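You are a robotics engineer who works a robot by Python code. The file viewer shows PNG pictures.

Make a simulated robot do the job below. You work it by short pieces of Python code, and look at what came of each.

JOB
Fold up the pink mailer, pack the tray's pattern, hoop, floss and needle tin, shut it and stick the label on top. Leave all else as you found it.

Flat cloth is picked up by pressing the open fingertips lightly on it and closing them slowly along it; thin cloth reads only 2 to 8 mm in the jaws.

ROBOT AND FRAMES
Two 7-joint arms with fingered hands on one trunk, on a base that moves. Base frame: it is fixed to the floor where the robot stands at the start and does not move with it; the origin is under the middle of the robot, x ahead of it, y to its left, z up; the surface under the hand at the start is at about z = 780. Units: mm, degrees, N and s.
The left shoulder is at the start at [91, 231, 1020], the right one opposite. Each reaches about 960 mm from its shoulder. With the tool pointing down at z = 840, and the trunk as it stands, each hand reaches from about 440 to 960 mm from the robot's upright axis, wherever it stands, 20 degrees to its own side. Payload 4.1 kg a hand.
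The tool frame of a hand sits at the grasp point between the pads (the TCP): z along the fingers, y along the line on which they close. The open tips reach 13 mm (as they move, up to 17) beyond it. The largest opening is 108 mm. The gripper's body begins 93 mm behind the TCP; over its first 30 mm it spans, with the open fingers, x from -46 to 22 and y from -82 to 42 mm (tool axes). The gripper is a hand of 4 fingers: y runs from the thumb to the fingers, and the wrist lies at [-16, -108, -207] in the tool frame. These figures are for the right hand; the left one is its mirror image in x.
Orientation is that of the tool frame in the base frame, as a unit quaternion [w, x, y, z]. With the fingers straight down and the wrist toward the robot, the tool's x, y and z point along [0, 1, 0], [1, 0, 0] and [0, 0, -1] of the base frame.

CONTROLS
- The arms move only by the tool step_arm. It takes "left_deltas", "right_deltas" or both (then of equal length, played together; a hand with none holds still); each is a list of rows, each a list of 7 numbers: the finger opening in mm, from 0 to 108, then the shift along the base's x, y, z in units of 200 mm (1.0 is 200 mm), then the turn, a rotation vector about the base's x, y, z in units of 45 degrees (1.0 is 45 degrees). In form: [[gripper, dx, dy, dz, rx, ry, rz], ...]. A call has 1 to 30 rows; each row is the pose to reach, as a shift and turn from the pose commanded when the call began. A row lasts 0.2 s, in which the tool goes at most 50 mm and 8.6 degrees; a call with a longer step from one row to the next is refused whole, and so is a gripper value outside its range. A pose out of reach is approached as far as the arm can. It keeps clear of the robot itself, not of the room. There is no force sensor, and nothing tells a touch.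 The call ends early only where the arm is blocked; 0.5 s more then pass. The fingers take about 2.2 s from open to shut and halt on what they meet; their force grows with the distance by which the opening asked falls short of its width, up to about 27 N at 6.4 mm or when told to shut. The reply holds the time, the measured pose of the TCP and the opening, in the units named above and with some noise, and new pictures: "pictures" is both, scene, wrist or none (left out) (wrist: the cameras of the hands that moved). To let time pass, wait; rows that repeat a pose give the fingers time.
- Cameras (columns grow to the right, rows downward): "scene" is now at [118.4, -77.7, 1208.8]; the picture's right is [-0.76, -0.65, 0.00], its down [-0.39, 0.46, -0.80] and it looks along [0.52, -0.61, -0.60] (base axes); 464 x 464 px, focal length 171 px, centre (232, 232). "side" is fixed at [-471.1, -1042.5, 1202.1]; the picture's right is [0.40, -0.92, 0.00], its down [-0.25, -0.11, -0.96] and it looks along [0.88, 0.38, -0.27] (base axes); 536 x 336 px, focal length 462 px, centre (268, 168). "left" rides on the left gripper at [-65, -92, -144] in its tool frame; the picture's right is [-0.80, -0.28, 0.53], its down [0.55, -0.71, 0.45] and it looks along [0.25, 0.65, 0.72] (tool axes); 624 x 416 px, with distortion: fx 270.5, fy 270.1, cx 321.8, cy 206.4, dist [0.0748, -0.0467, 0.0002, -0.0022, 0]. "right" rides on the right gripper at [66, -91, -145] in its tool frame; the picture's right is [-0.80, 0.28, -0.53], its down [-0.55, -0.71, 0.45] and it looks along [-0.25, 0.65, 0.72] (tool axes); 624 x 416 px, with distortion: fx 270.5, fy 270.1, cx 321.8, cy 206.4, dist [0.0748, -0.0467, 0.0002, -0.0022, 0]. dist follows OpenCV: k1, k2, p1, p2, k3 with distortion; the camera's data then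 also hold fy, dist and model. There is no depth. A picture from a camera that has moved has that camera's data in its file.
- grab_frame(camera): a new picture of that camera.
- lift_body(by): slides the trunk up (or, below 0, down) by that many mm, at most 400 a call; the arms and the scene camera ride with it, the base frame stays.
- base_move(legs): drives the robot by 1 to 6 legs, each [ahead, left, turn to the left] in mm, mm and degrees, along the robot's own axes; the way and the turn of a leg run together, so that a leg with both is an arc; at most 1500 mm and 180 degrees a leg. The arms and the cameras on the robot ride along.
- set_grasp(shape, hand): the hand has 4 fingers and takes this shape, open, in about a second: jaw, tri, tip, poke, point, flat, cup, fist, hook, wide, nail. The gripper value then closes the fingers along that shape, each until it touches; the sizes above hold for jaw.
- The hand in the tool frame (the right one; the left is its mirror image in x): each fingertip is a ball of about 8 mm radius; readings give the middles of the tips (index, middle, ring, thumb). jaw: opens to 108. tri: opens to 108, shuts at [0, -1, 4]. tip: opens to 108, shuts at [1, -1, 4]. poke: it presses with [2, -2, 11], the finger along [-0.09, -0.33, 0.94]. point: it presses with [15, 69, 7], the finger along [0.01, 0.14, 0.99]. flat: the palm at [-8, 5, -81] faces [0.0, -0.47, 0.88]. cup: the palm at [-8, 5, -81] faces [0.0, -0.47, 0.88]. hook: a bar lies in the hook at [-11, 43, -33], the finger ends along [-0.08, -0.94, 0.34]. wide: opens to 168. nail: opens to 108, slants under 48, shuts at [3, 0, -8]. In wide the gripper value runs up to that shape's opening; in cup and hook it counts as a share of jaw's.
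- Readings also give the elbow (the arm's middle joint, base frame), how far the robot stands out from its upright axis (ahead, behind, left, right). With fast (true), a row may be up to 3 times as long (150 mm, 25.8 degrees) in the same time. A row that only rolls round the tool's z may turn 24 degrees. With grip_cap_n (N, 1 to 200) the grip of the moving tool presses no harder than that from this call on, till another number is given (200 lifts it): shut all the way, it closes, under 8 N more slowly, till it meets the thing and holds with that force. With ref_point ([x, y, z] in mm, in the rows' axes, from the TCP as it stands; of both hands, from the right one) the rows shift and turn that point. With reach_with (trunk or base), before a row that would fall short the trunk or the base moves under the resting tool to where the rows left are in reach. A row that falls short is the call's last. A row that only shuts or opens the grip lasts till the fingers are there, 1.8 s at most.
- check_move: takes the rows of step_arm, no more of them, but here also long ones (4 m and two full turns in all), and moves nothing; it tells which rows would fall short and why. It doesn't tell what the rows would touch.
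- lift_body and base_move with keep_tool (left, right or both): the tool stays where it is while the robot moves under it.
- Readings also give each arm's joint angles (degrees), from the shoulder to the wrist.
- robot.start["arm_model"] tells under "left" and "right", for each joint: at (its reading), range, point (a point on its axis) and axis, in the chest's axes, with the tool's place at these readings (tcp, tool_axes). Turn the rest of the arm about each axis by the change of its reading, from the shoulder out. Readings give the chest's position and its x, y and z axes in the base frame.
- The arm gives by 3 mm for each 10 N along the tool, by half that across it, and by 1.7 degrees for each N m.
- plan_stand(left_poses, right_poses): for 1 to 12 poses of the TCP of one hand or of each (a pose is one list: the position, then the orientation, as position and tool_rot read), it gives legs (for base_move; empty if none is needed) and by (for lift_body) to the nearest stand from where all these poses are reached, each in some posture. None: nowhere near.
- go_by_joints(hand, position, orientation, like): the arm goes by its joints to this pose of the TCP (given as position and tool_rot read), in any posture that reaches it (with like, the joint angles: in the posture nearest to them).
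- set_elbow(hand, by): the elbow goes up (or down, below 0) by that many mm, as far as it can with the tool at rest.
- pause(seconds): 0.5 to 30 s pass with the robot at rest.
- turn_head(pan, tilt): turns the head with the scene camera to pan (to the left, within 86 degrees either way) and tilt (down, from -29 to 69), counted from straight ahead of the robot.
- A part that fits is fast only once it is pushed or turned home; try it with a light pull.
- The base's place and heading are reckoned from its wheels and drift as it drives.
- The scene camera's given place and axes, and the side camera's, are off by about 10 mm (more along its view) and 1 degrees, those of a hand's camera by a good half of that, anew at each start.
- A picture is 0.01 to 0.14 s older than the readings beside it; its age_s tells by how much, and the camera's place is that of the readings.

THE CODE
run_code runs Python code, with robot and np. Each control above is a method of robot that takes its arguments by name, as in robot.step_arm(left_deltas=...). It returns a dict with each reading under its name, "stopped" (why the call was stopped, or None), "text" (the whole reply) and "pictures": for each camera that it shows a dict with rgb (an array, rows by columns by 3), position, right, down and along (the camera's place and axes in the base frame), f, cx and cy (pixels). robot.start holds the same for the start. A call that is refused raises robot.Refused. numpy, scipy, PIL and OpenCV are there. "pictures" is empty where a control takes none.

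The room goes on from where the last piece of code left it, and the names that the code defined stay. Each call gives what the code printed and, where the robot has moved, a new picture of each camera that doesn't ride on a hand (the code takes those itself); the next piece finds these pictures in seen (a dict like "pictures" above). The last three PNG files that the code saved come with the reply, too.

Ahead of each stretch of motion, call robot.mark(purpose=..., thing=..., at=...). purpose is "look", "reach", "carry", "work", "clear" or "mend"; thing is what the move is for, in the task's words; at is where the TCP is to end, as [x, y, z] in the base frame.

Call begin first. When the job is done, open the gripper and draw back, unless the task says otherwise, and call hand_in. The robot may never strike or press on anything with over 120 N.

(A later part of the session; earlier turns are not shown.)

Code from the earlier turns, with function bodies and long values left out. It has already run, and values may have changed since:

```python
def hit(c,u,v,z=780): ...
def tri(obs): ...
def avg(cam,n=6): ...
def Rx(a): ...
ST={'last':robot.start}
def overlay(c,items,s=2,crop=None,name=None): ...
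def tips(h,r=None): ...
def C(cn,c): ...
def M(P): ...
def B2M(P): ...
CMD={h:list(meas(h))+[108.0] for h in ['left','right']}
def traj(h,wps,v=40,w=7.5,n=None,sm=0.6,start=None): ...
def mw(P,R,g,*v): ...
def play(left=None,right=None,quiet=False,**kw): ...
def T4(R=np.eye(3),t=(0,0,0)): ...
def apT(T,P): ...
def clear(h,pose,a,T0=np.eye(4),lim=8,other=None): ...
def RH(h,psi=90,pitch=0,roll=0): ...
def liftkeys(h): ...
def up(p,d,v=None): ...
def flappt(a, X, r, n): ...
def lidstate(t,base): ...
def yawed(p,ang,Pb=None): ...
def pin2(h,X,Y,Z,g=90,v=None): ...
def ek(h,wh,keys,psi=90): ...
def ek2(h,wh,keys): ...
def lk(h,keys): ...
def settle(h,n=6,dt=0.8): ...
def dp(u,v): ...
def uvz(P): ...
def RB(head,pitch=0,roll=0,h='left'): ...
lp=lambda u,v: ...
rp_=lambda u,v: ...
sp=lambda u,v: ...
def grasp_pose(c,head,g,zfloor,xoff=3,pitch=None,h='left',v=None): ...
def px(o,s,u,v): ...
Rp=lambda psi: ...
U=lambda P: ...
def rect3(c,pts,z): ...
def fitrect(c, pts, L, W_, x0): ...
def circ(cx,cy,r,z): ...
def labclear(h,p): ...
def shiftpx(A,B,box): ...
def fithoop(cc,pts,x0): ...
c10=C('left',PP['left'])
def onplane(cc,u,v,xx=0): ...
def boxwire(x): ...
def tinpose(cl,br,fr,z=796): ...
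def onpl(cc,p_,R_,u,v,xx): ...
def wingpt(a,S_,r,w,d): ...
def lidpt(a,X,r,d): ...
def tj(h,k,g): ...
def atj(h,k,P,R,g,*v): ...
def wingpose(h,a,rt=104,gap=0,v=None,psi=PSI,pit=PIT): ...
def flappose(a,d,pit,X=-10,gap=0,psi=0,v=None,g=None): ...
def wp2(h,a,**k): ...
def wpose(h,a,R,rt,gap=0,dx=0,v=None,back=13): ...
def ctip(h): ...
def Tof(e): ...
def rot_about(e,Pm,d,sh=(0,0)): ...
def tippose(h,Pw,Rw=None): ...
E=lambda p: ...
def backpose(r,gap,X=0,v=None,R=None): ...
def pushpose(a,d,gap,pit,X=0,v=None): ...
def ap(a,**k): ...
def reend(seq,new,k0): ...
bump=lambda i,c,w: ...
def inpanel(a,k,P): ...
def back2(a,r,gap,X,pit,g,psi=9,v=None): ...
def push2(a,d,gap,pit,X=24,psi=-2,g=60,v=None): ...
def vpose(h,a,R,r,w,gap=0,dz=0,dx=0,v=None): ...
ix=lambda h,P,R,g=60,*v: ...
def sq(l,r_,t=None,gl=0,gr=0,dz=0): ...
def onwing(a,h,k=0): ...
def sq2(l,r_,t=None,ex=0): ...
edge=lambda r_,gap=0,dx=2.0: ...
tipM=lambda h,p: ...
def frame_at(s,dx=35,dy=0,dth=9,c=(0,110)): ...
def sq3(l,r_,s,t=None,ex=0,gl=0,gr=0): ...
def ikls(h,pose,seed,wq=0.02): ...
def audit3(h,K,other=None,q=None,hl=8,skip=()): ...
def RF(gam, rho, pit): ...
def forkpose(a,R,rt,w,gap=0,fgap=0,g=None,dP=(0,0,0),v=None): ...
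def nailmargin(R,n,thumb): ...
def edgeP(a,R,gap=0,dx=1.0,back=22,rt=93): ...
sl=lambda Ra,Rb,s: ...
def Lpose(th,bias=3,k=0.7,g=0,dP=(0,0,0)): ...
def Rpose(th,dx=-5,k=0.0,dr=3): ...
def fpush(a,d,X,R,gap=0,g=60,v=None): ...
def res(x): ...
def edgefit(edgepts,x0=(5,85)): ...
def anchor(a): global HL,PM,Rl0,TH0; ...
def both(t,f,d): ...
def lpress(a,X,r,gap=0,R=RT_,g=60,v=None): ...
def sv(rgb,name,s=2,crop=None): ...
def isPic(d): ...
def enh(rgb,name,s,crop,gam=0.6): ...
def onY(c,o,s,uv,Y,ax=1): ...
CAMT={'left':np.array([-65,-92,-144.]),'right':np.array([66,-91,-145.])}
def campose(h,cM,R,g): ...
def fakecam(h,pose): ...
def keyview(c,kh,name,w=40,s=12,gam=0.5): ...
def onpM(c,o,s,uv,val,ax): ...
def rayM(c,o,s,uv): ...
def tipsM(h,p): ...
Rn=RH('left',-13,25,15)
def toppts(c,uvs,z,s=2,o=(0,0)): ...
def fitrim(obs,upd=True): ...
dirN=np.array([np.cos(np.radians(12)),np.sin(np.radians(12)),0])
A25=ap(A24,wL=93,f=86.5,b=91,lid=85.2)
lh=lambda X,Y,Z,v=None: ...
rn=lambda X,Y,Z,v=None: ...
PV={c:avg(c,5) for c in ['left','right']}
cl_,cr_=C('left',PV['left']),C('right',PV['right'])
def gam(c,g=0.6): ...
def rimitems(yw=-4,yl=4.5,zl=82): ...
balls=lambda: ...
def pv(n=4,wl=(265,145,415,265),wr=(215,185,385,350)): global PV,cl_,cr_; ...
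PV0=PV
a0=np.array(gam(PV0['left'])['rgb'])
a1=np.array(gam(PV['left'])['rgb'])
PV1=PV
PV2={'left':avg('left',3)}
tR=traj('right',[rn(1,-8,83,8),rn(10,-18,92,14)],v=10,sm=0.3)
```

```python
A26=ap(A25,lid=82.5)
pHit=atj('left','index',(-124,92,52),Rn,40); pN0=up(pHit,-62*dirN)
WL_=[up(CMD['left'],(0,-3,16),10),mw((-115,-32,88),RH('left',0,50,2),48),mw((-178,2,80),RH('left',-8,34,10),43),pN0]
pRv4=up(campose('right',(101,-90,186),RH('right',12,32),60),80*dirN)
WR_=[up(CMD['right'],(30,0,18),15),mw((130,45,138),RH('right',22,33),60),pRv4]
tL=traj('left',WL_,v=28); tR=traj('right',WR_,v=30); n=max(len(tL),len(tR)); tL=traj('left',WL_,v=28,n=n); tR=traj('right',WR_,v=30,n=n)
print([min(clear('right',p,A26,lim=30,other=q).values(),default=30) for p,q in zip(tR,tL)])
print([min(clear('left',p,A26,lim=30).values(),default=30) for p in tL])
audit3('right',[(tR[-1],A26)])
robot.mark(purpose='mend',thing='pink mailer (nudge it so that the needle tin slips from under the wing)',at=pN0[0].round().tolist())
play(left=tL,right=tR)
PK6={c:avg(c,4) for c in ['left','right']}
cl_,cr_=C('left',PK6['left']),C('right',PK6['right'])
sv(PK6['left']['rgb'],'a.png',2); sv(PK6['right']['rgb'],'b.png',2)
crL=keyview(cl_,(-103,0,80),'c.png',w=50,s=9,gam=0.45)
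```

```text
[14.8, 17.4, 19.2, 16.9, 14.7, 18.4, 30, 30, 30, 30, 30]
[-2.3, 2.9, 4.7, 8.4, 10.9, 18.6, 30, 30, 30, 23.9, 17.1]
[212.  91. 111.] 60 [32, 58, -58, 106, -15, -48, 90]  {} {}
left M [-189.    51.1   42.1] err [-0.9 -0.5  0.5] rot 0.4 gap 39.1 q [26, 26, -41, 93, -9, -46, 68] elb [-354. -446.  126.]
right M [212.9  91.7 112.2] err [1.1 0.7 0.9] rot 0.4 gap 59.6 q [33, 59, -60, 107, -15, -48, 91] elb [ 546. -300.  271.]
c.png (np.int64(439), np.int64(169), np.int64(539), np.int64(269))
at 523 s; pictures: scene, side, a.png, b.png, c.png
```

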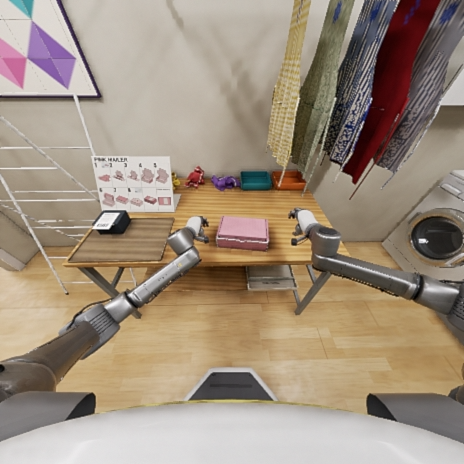

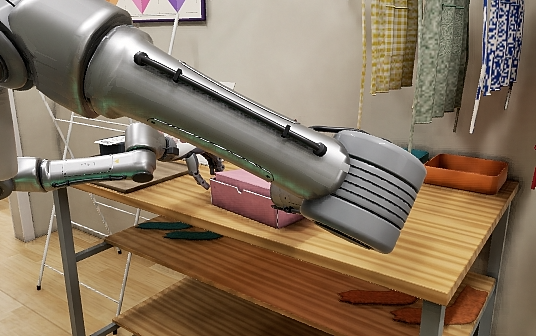

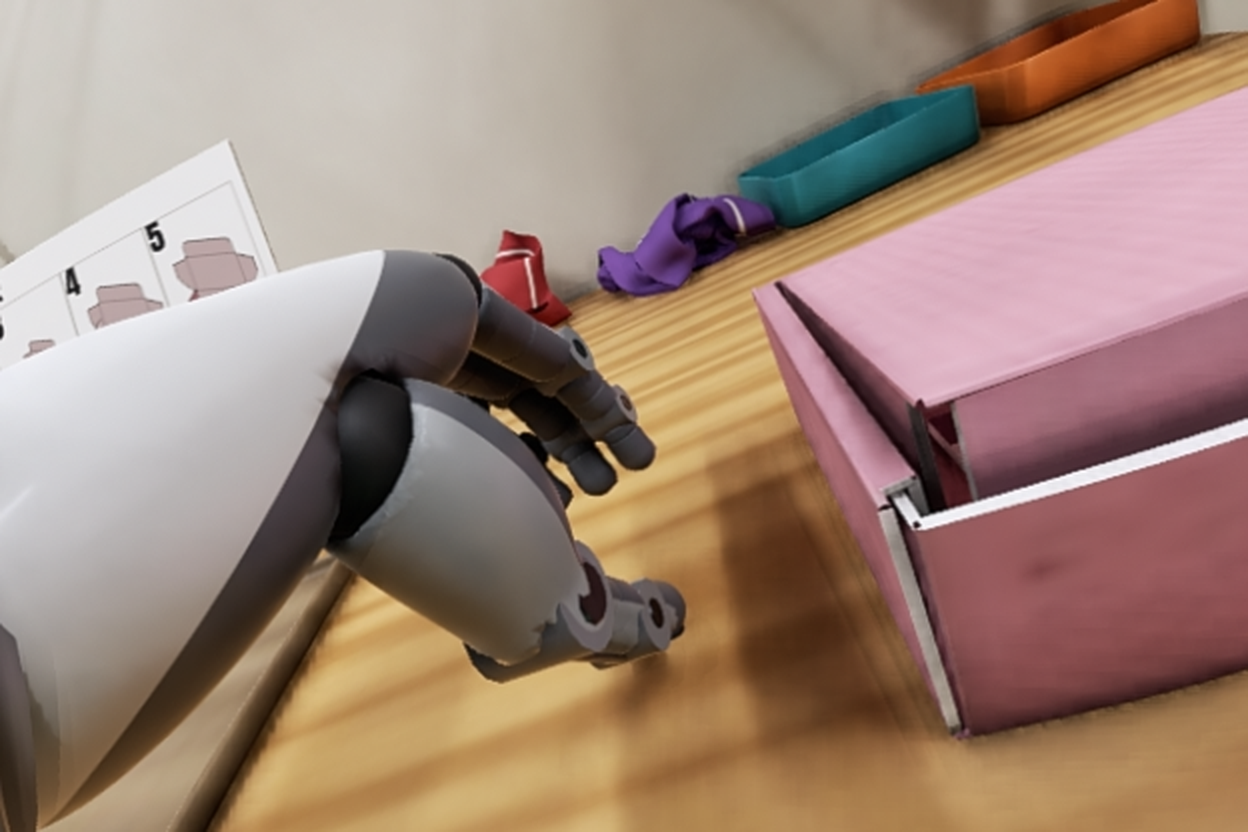

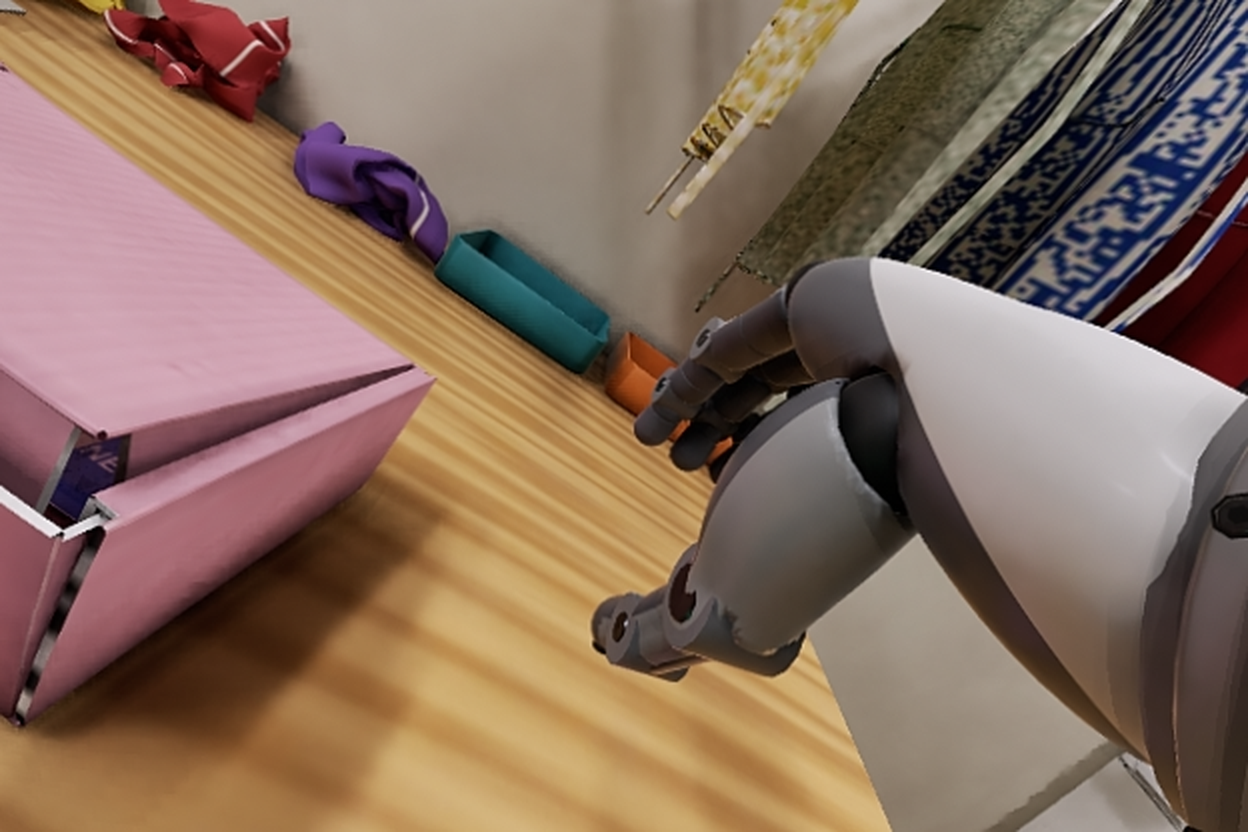

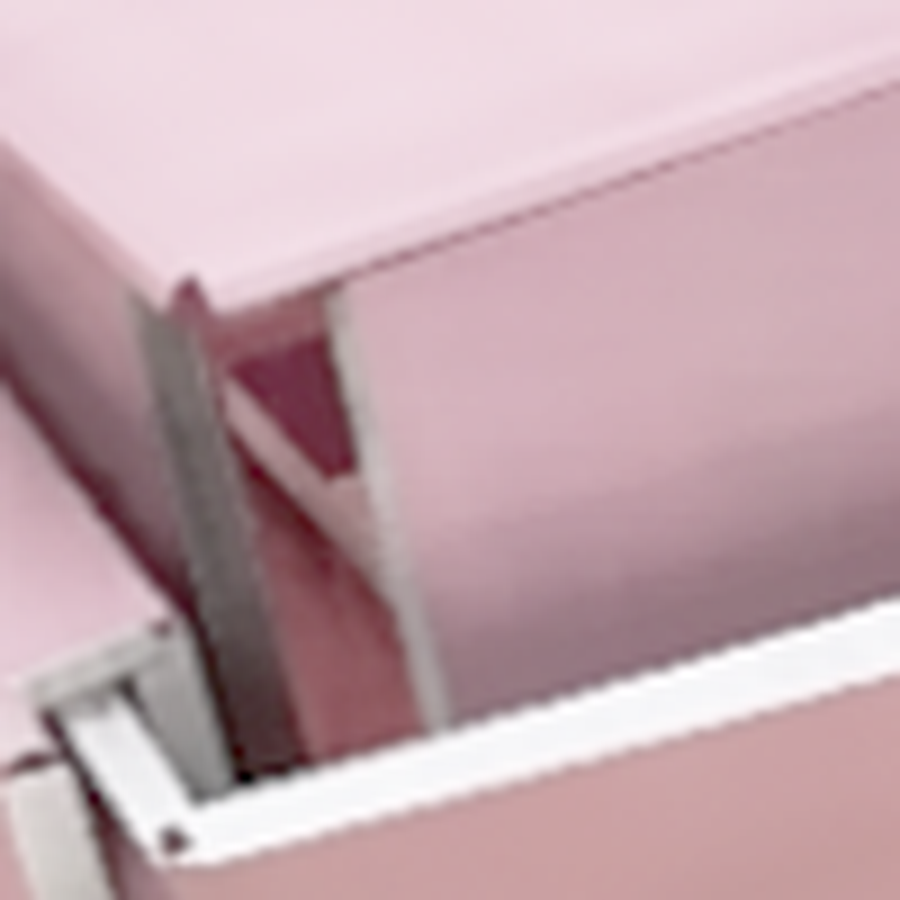

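```python
obs=[(cr_,(60,536),(0,0),2,(113.7,-5,73)),(cr_,(435,379),(0,0),2,(115.5,150,73)),(cl_,(917,531),(0,0),2,(-113.7,-5,73)),(cl_,(753,291),(0,0),2,(-116.5,150,73)),(cl_,(962,738),(0,0),2,(-113.7,-1,0)),(cr_,(18,724),(0,0),2,(113.7,-1,0))]
fitrim(obs)
o=crL[:2]; print('cams',B2M(cl_['position']),B2M(cr_['position']))
print('lid corner',onY(cl_,o,9,(188,290),-106,0),'front corner',onY(cl_,o,9,(195,868),73,2),'side',onY(cl_,o,9,(165,615),73,2))
for z in [8]:
    print('pattern top edge',[onY(cl_,o,9,uv,z,2).tolist() for uv in [(230,368),(328,480),(365,470),(325,338)]])
print('pattern foot',[onY(cl_,o,9,uv,1.8,2).tolist() for uv in [(228,420),(310,515),(395,610)]],'floor seen',[onY(cl_,o,9,uv,1.8,2).tolist() for uv in [(310,755),(425,730),(262,540)]])
for z in [20,26]: print(z,[onY(cl_,o,9,uv,z,2)[:2].tolist() for uv in [(215,330),(325,290),(425,730),(310,755)]])
out=[]
for uv in [(135,300),(185,560),(238,775)]:
    p,d=rayM(cl_,o,9,uv); t=(8+0.2*(88-p[2])-p[1])/(d[1]+0.2*d[2]); out.append(p+t*d)
out=np.array(out); print(out.round(1).tolist(),np.degrees(np.arctan2(out[2,0]-out[0,0],out[0,2]-out[2,2])).round(1))
enh(cr_['rgb'],'a.png',14,(5,200,80,280),0.42)
```

```text
pose [ 462.9 -573.5  -20.7] shift [-3.7  3.2] dth 2.9 res [ 2.1 -5.   0.1 -2.5 -0.9 -5.9  1.8 -1.6  5.7  3.2 -7.1 -1. ]
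cams [-130.   -80.2  144.8] [179.8 -93.8 186.7]
lid corner [-106.     4.7   88.5] front corner [-113.9   -7.9   73. ] side [-109.4    5.9   73. ]
pattern top edge [[-73.7, 112.4, 8.0], [-74.0, 93.8, 8.0], [-71.3, 93.6, 8.0], [-65.9, 112.3, 8.0]]
pattern foot [[-74.4, 113.8, 1.8], [-74.6, 98.0, 1.8], [-74.5, 84.0, 1.8]] floor seen [[-86.4, 71.5, 1.8], [-78.7, 70.7, 1.8], [-78.9, 96.7, 1.8]]
20 [[-77.4, 101.2], [-68.7, 101.7], [-85.3, 51.5], [-92.0, 52.2]]
26 [[-79.9, 92.5], [-71.6, 92.9], [-87.4, 45.2], [-93.8, 45.8]]
[[-106.9, 8.3, 86.4], [-106.7, 11.4, 70.9], [-106.0, 14.5, 55.6]] 1.6
at 523 s; pictures: a.png
```

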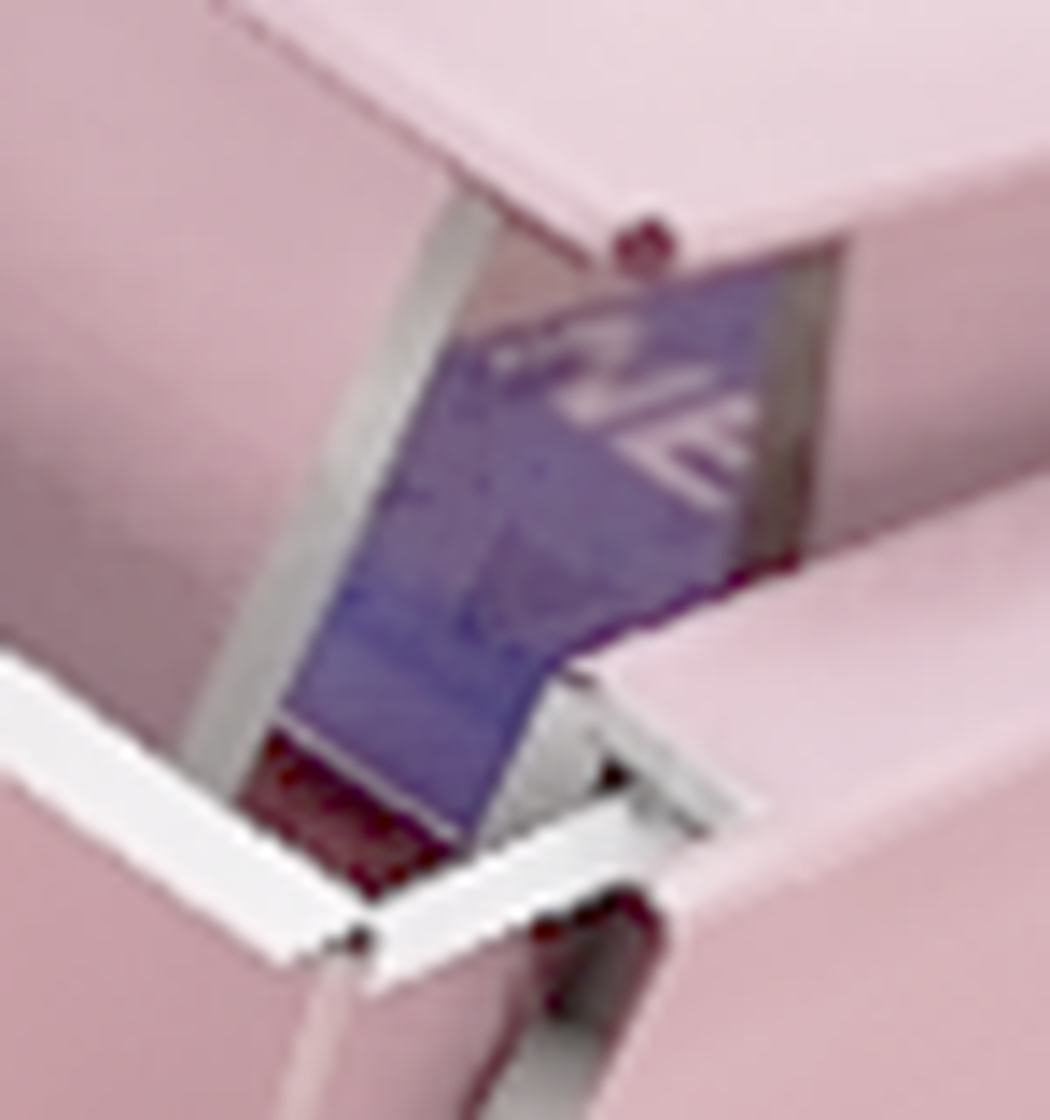

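```python
cs_=[hit(c10,u/2,v/2,796) for u,v in [(846,382),(992,264),(1089,316),(921,440)]]
print([np.linalg.norm(cs_[i]-cs_[(i+1)%4]).round(1) for i in range(4)])
print('N start',np.linalg.norm(hit(c10,895/2,395/2,796)-(cs_[0]+cs_[3])/2).round(1))
sv(c10['rgb'],'a.png',7,(410,120,560,240))
o=(5,200)
for z in [12,14,18]:
    print(z,'front edge',[onY(cr_,o,14,uv,z,2)[:2].tolist() for uv in [(280,712),(460,838)]],'left edge',[onY(cr_,o,14,uv,z,2)[:2].tolist() for uv in [(455,342),(620,300),(780,262)]],'N foot',onY(cr_,o,14,(495,365),z,2)[:2],'E foot',onY(cr_,o,14,(610,442),z,2)[:2],onY(cr_,o,14,(725,505),z,2)[:2])
print('dark low',[onY(cr_,o,14,uv,1.8,2)[:2].tolist() for uv in [(235,800),(372,900)]])
print('ref',onY(cr_,o,14,(645,250),88.5,2),onY(cr_,o,14,(552,668),73,2),onY(cr_,o,14,(330,975),73,2))
```

```text
[np.float64(58.0), np.float64(33.3), np.float64(55.8), np.float64(32.3)]
N start 6.2
12 front edge [[68.6, 46.4], [77.9, 46.4]] left edge [[52.8, 67.3], [53.4, 74.7], [54.2, 82.3]] N foot [54.8 67.5] E foot [61.2 67.6] [66.8 68.3]
14 front edge [[69.8, 44.8], [79.0, 44.8]] left edge [[54.3, 65.4], [54.9, 72.8], [55.6, 80.3]] N foot [56.3 65.6] E foot [62.5 65.7] [68.1 66.4]
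18 front edge [[72.4, 41.6], [81.4, 41.6]] left edge [[57.2, 61.7], [57.8, 69.0], [58.5, 76.3]] N foot [59.1 61.9] E foot [65.2 62. ] [70.7 62.7]
dark low [[65.5, 49.8], [73.0, 49.7]]
ref [107.4   2.9  88.5] [109.4   3.5  73. ] [115.7  -8.   73. ]
at 523 s; pictures: a.png
```

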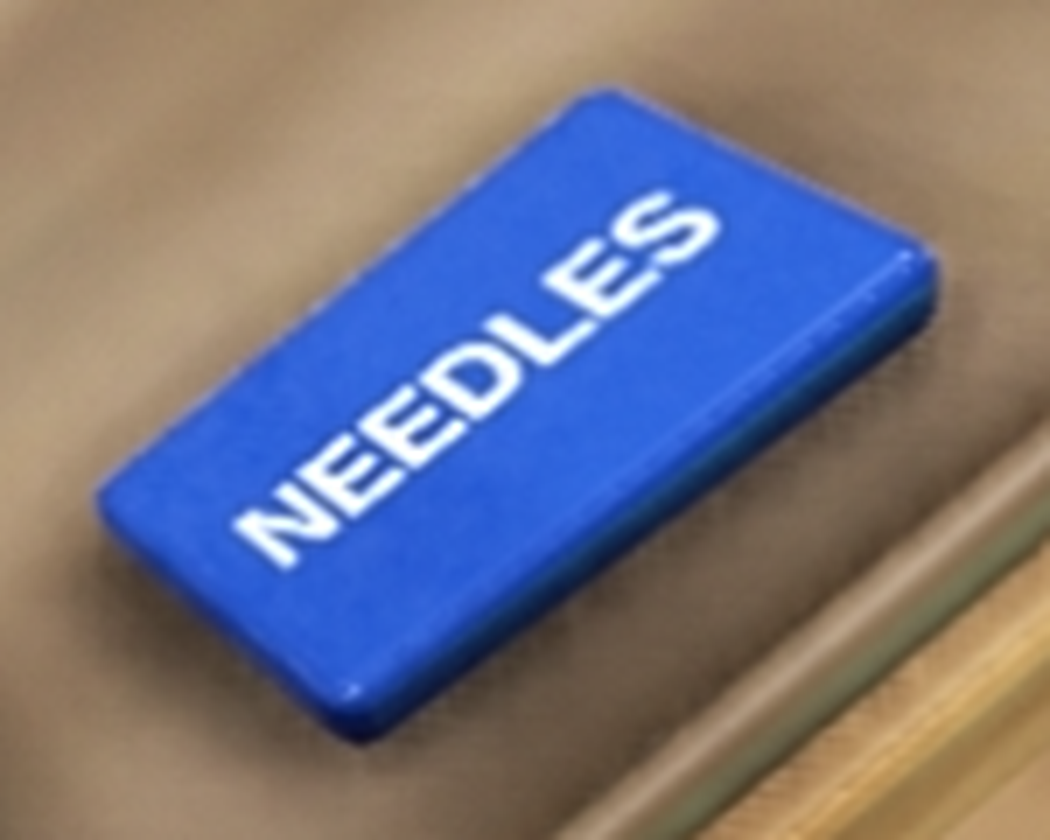

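```python
print(onY(cl_,(0,0),2,(877,511),72,2),onY(cl_,(0,0),2,(753,291),73,2),onY(cr_,(5,200),14,(665,915),72,2),onY(cr_,(0,0),2,(435,379),73,2))
print(onY(cl_,(0,0),2,(950,733),0,2),onY(cr_,(0,0),2,(26,720),0,2),onY(cr_,(0,0),2,(358,492),0,2))
RSq={'left':RH('left',3,10,22),'right':RH('right',6,10,22)}
sq=lambda h,X,Y,Z,dp=0,v=None: atj(h,'index',((-X if h=='left' else X),Y,Z),Rx(dp)@RSq[h],40,*([v] if v else []))
for h in RSq:
    p=sq(h,123,24,38); print(h,tipsM(h,p),nailmargin(RSq[h],np.array([1. if h=='left' else -1.,0,0]),False),B2M(p[0]+p[1]@CAMT[h]).round())
    audit3(h,[(p,A26)],hl=16)
def tiltT(t): return T4(np.eye(3),(0,152,0))@T4(Rx(-t),(0,0,0))@T4(np.eye(3),(0,-152,0))
for t in [0,15,30,45,52]:
    P=apT(tiltT(t),np.array([0,24,38.])); print(t,P.round(1),[{k:v for k,v in clear(h,sq(h,123,P[1],P[2]),A26,T0=tiltT(t),lim=9).items() if 'index' not in k} for h in RSq])
```

```text
[-118.3    0.6   72. ] [-118.4  147.8   73. ] [117.9  -0.2  72. ] [117.8 145.6  73. ]
[-117.3    2.4    0. ] [116.7   2.6   0. ] [117.5 145.    0. ]
left {'index': array([-123.,   24.,   38.]), 'middle': array([-140.3,   26.1,   31.1]), 'thumb': array([-136.8,  -30.6,   25.4])} 9.3 [-134. -121.  173.]
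[-134.   -3.   34.] 40 [31, 36, -48, 103, 22, -48, 60]  {'tbl/thumb': 16} {'wL/index': 11.8, 'eFL/index': 2.0, 'sL/index': -1.0, 's1L/index': 9.4, 's2L/index': 5.5}
right {'index': array([123.,  24.,  38.]), 'middle': array([140.2,  27. ,  31.1]), 'thumb': array([139.7, -29.8,  25.4])} 9.5 [ 141. -120.  174.]
[135.  -2.  34.] 40 [34, 56, -65, 110, 7, -41, 94]  {'tbl/thumb': 16} {'wR/index': 9.2, 'eFR/index': 2.0, 'sR/index': -1.0, 's1R/index': 9.2, 's2R/index': 5.5}
0 [ 0. 24. 38.] [{}, {}]
15 [ 0.  38.2 69.8] [{}, {}]
30 [ 0.  60.1 96.9] [{}, {}]
45 [  0.   88.4 117.4] [{}, {}]
52 [  0.  103.1 124.3] [{}, {}]
at 523 s; pictures: none, as the robot has not moved
```

```python
RSq={'left':RH('left',3,10,16),'right':RH('right',6,10,16)}
for h in RSq: audit3(h,[(sq(h,124.5,24,38),A26)],hl=14)
WL_=[sq('left',132,24,38)]; WR_=[sq('right',160,35,62),sq('right',132,24,38)]
tR=traj('right',WR_,v=26); tL=traj('left',WL_,v=26,n=len(tR))
print([min(clear('right',p,A26,lim=30).values(),default=30) for p in tR]); print([min(clear('left',p,A26,lim=30).values(),default=30) for p in tL])
robot.mark(purpose='mend',thing='pink mailer (tip it so that the needle tin slides clear of the wing)',at=WR_[-1][0].round().tolist())
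play(left=tL,right=tR)
PK7={c:avg(c,4) for c in ['left','right']}
cl_,cr_=C('left',PK7['left']),C('right',PK7['right'])
wl=lambda s,x=117.3:[('line',M(np.array([[s*x,1,0],[s*x,1,72],[s*x,150,72]])),(0,255,0))]
overlay(cl_,wl(-1)+balls(),3,(220,130,624,416),'a.png'); overlay(cr_,wl(1)+balls(),3,(0,130,404,416),'b.png')
print([B2M(tips(h)[0]).round(1) for h in ['left','right']])
```

```text
[-136.   -3.   35.] 40 [31, 34, -48, 104, 18, -54, 59]  {'tbl/thumb': 17} {'wL/index': 13.5, 'eFL/index': 3.7, 'sL/index': 0.7, 's1L/index': 7.8, 's2L/index': 7.2}
[137.  -3.  35.] 40 [36, 55, -66, 112, 8, -49, 91]  {'tbl/thumb': 17} {'wR/index': 10.9, 'eFR/index': 3.7, 'sR/index': 0.7, 's1R/index': 7.6, 's2R/index': 7.2}
[30, 30, 30, 30, 30, 16.7, 8.2]
[17.0, 16.9, 16.8, 16.8, 16.7, 12.0, 8.2]
left M [-143.1   -1.4   33.5] err [-0.1  1.9 -1. ] rot 0.6 gap 39.1 q [31, 35, -49, 104, 18, -54, 60] elb [-422. -413.  173.]
right M [145.2  -6.1  32.8] err [ 0.7 -3.4 -1.7] rot 0.4 gap 39.2 q [34, 56, -65, 112, 8, -49, 91] elb [ 515. -317.  256.]
[array([-131.1,   24.7,   36.6]), array([133.2,  18.8,  36.2])]
at 525 s; pictures: scene, side, a.png, b.png
```

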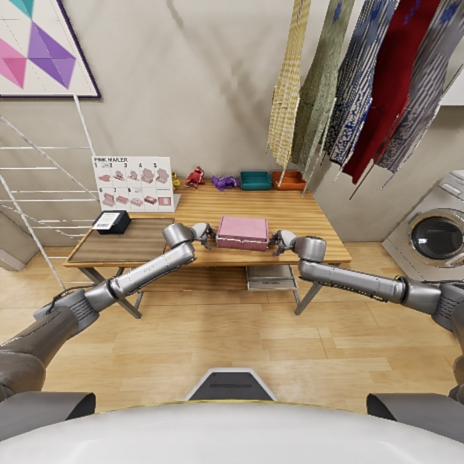

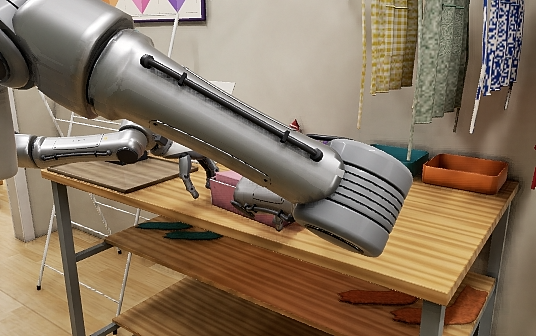

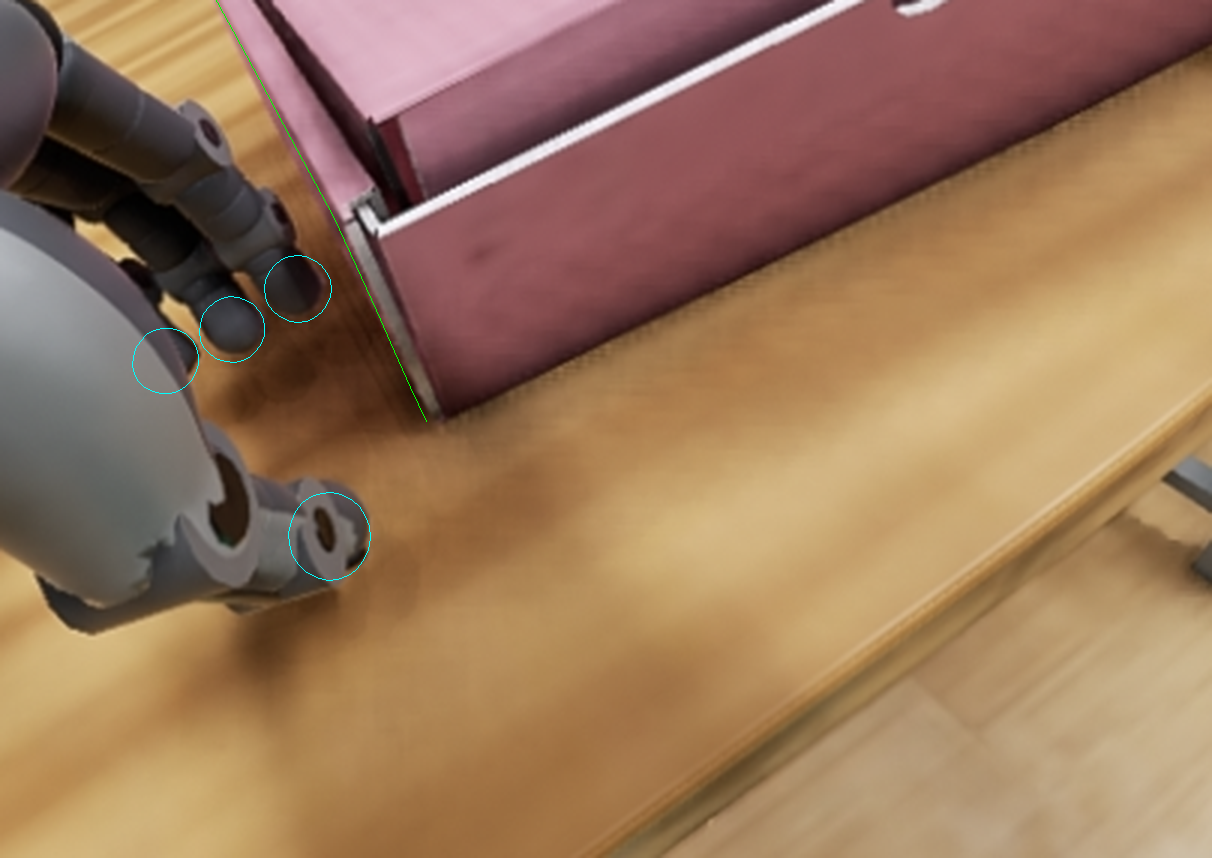

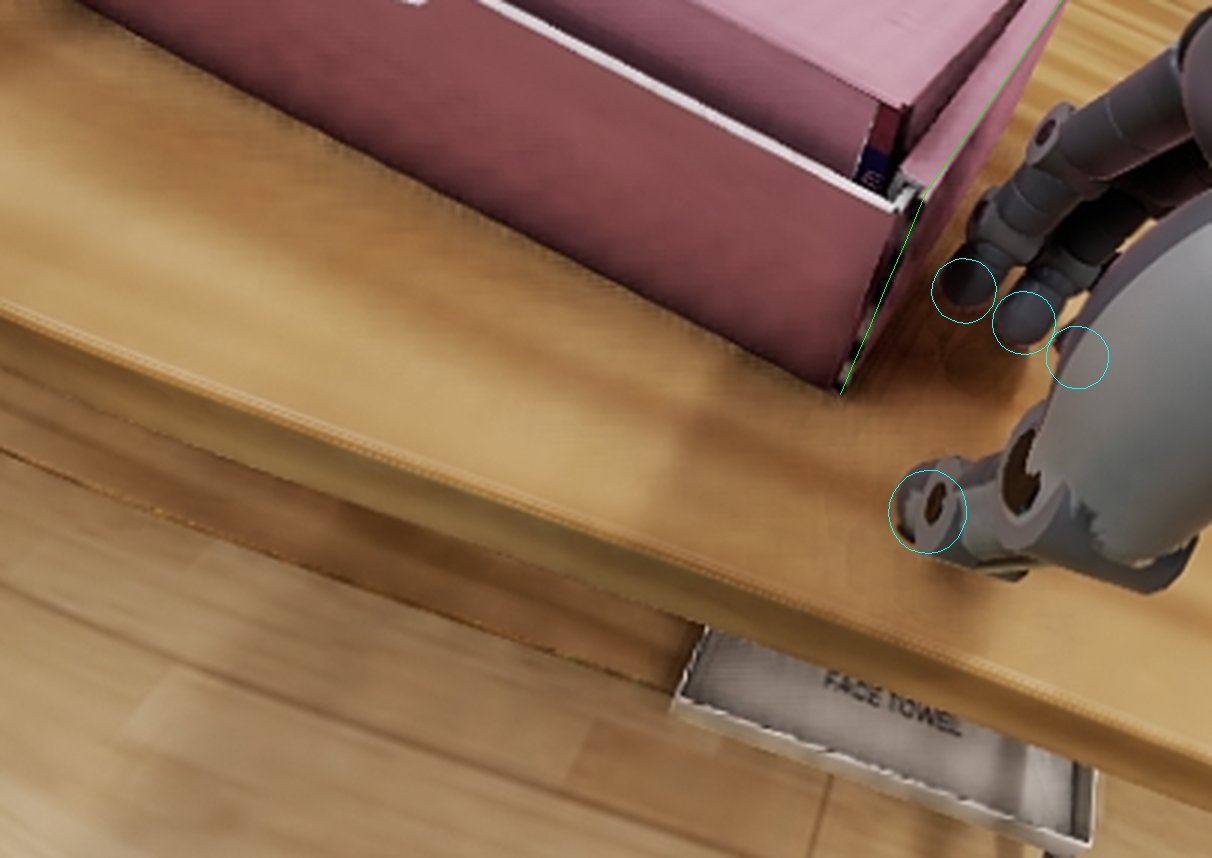

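```python
XL_,XR_=121.2,119.5
def sqpair(t,dx=0):
    P=apT(tiltT(t),np.array([0,24,38.]))
    return sq('left',XL_+dx,P[1]-0.5,P[2]+0.5),sq('right',XR_+dx,P[1]+3,P[2]+1)
l0,r0=sqpair(0); l1,r1=sqpair(8)
tL=traj('left',[l0+(6,)],sm=0.4,n=3)+[l0]+traj('left',[l1+(9,)],start=l0,sm=0.4,n=3)
tR=traj('right',[r0+(6,)],sm=0.4,n=3)+[r0]+traj('right',[r1+(9,)],start=r0,sm=0.4,n=3)
play(left=tL,right=tR)
def sqview(t):
    global PK8,cl_,cr_
    PK8={c:avg(c,3) for c in ['left','right']}; cl_,cr_=C('left',PK8['left']),C('right',PK8['right'])
    wt=lambda s,x=116.7:[('line',M(np.array([apT(tiltT(t),np.array(p,float)) for p in [[s*x,150,0],[s*x,1,0],[s*x,1,72],[s*x,150,72]]])),(0,255,0))]
    overlay(cl_,wt(-1),2,None,'a.png'); overlay(cr_,wt(1),2,None,'b.png')
    print([B2M(tips(h)[0]).round(1) for h in ['left','right']],[ST['last'][h+'_fingertips'][0] for h in ['left','right']])
sqview(8)
```

```text
left M [-135.7    3.2   51.3] err [-3.5  0.4 -1.2] rot 1.0 gap 38.2 q [33, 35, -48, 105, 19, -57, 60] elb [-418. -401.  176.]
right M [133.9   7.1  52.7] err [ 2.   0.2 -0.3] rot 0.5 gap 39.5 q [38, 55, -66, 113, 10, -51, 91] elb [ 510. -304.  269.]
[array([-125.7,   30.5,   54.2]), array([122.5,  33.2,  55.7])] [[-8.2, 27.8, 4.0], [8.0, 27.2, 3.9]]
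at 527 s; pictures: scene, side, a.png, b.png
```

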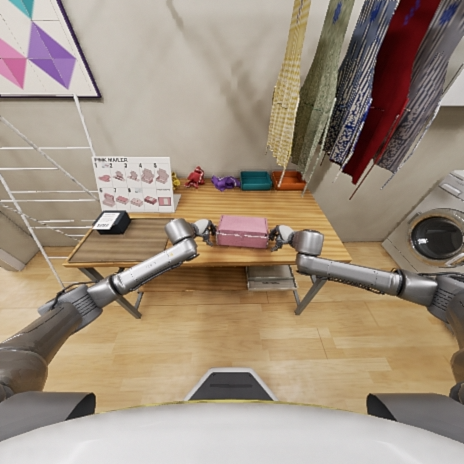

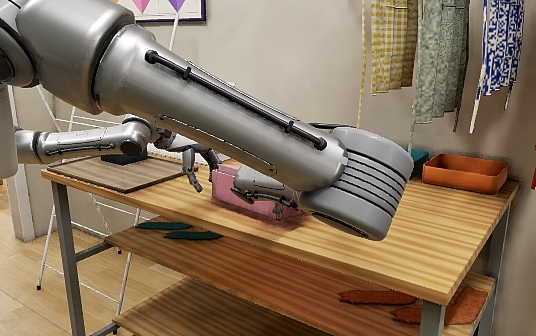

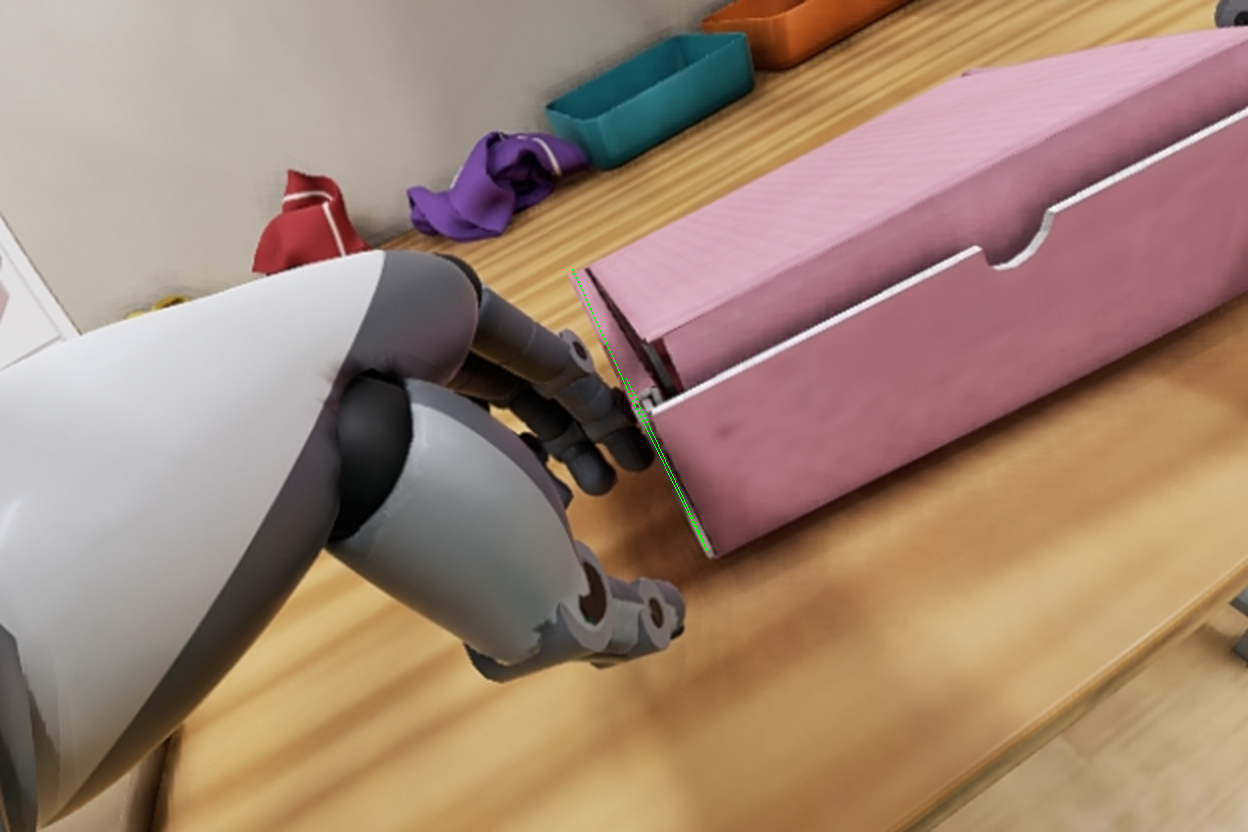

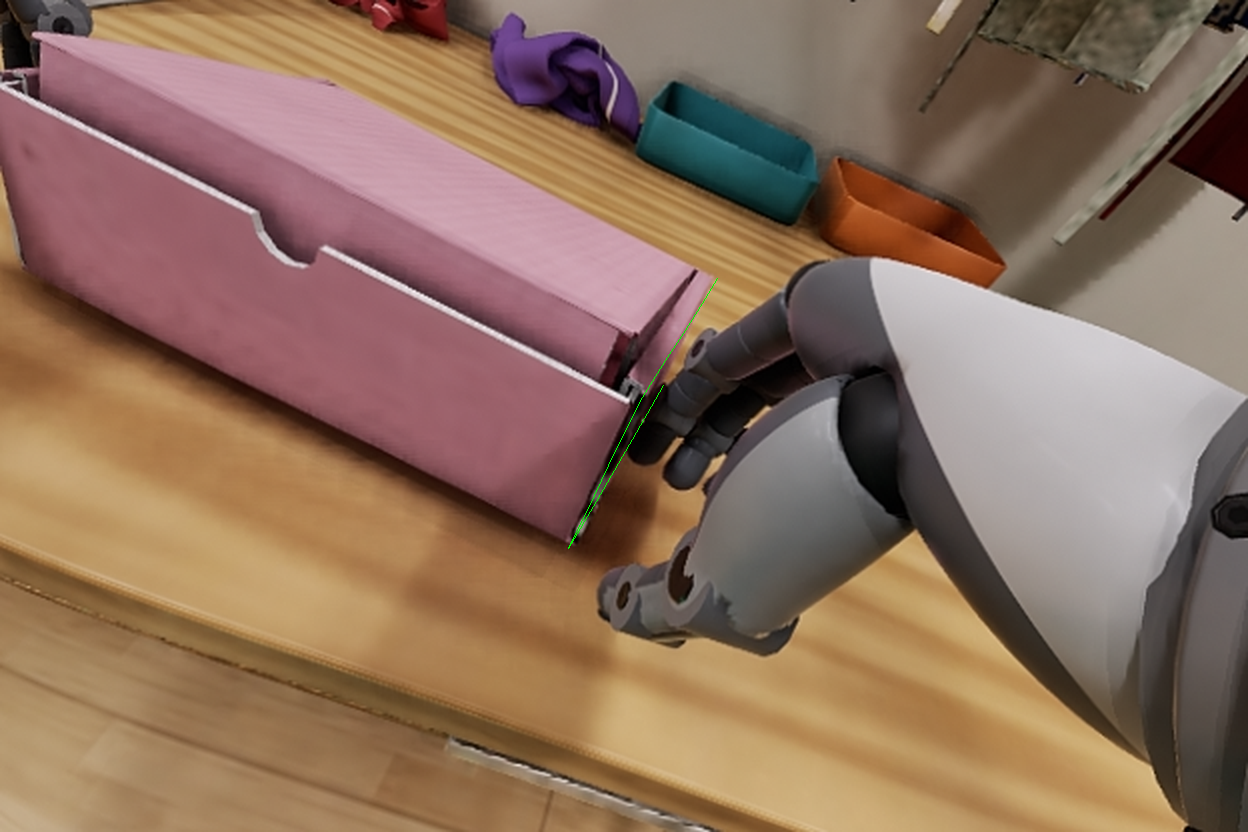

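```python
ts=[14,20,26,32,38,44,50]
PRS=[sqpair(t,0.5) for t in ts]
tL=traj('left',[p[0] for p in PRS],v=9); tR=traj('right',[p[1] for p in PRS],v=9,n=len(tL))
audit3('left',[(PRS[-1][0],None or A26)],hl=-50); audit3('right',[(PRS[-1][1],A26)],hl=-50)
play(left=tL,right=tR)
sqview(50)
```

```text
[-133.   71.  120.] 40 [44, 33, -47, 97, 29, -58, 56]  {} {}
[132.  75. 120.] 40 [49, 56, -65, 107, 24, -49, 85]  {} {}
left M [-134.7   72.6  119.2] err [-2.   1.6 -0.3] rot 1.0 gap 38.7 q [44, 34, -47, 98, 29, -59, 57] elb [-403. -338.  224.]
right M [135.7  76.3 120.6] err [3.2 1.1 0.6] rot 0.5 gap 39.3 q [49, 57, -66, 108, 25, -50, 85] elb [ 493. -261.  318.]
[array([-124.1,   98.4,  121.7]), array([123.6, 102.2, 124.2])] [[-8.7, 26.2, 4.3], [8.8, 27.2, 3.5]]
at 530 s; pictures: scene, side, a.png, b.png
```

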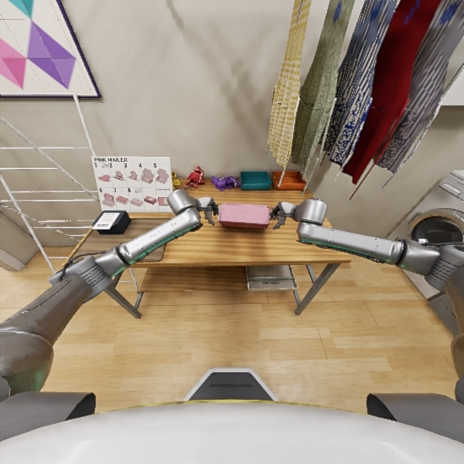

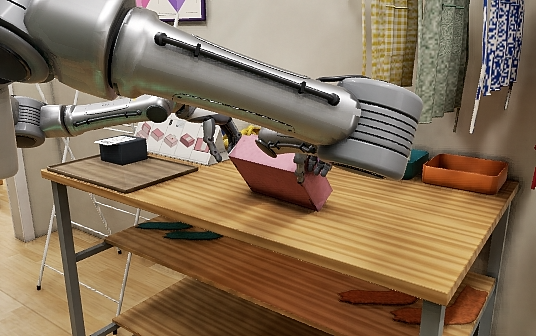

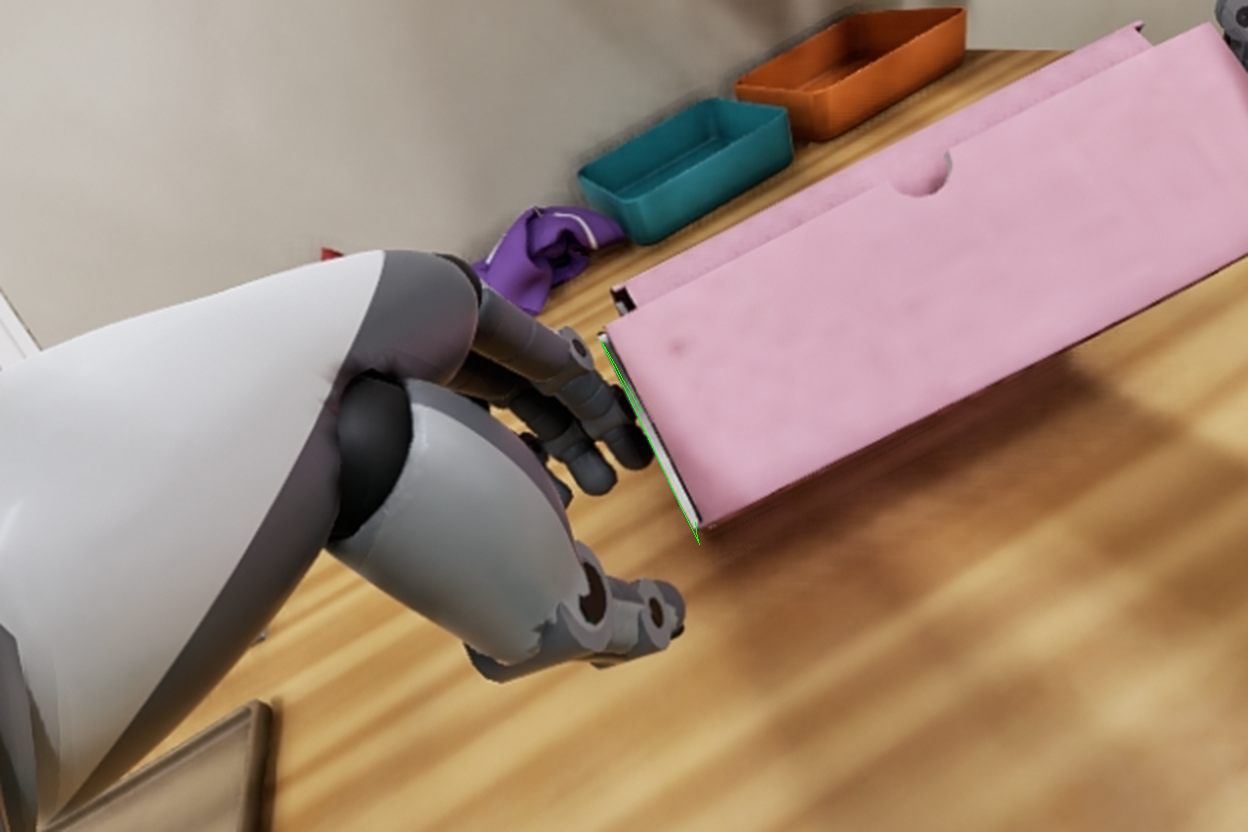

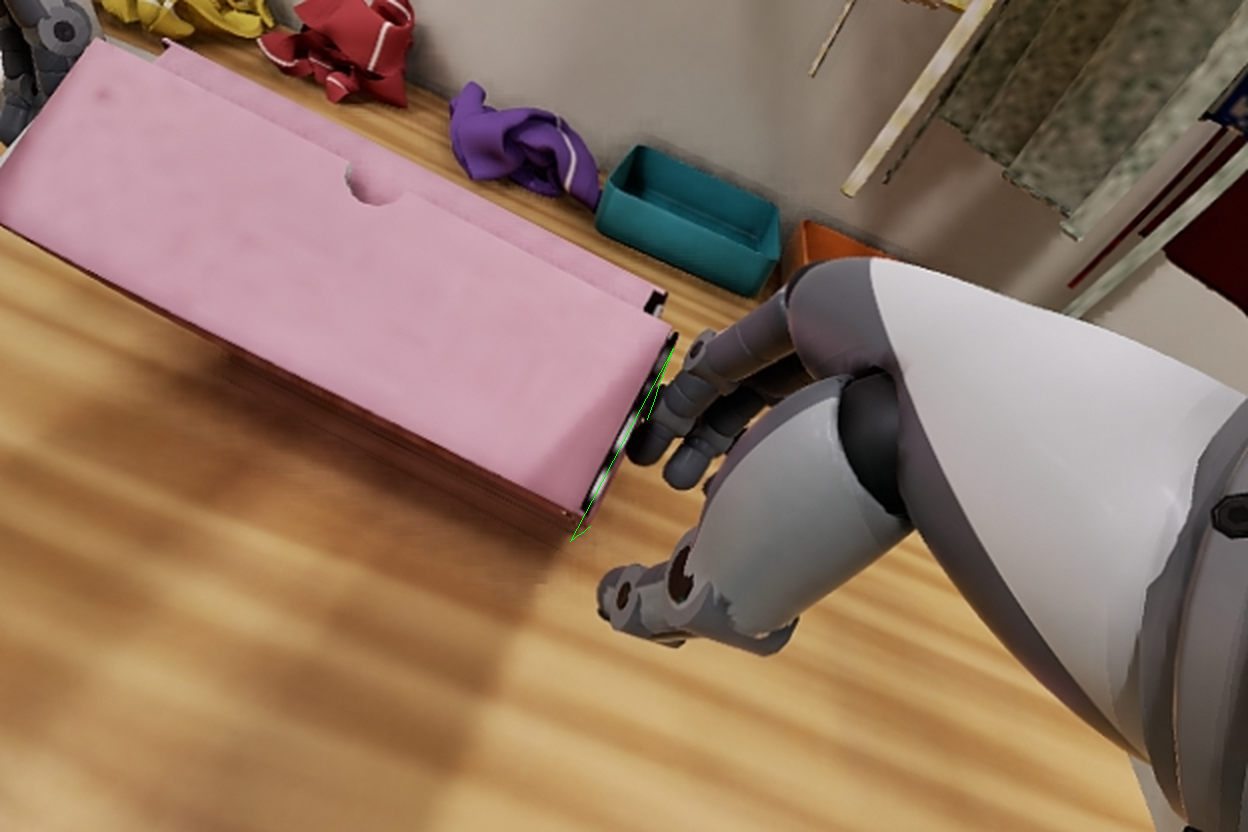

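```python
cs_=C('side',avg('side',3))
def bx_(t,dz=0):
    it=[]
    for s in (-1,1):
        it.append(('line',M(np.array([apT(tiltT(t),np.array(p,float))+[0,0,dz] for p in [[s*116.7,151,0],[s*116.7,0,0],[s*116.7,0,72],[s*116.7,151,72],[s*116.7,151,0]]])),(0,255,0)))
    return it
overlay(cs_,bx_(50),9,(215,120,350,225),'a.png')
# opposite front corners seen from each camera
for c,top,bot,x in [(cr_,(93,40),(-8,215),-113.7),(cl_,(1210,23),None,113.7)]:
    print(onY(c,(0,0),2,top,x,0), onY(c,(0,0),2,bot,x,0) if bot else '')
print(tri([(cl_,608/2,325/2),(cr_,93/2,40/2)]),tri([(cl_,1210/2,23/2),(cr_,671/2,326/2)]))
for a_,b_ in [((608,325),(93,40)),((1210,23),(671,326)),((703,528),(-8,215)),((890,184),(347,160)),((948,150),(407,192)),((922,196),(372,204))]:
    print(B2M(tri([(cl_,a_[0]/2,a_[1]/2),(cr_,b_[0]/2,b_[1]/2)])[0]).round(1))
print(apT(tiltT(50),np.array([0,-7,73.])),apT(tiltT(50),np.array([0,-1,0.])))
```

```text
[-113.7  111.4  164.4] [-113.7   64.1  112.1]
[113.7 116.8 166. ] 
(array([ 606.3, -507.5,  945.8]), [array([0.4, 0.9]), array([ 0.2, -0.8])]) (array([ 531.5, -719.6,  946.8]), [array([0.1, 0.3]), array([ 0.1, -0.2])])
[-112.4  110.9  165.4]
[112.4 115.8 166.4]
[-113.5   63.5  111.8]
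[-10.9 112.7 166.3]
[ 10.9 114.5 166. ]
[ -0.2 111.7 156.7]
[  0.  105.7 168.7] [  0.   53.7 117.2]
at 530 s; pictures: a.png
```

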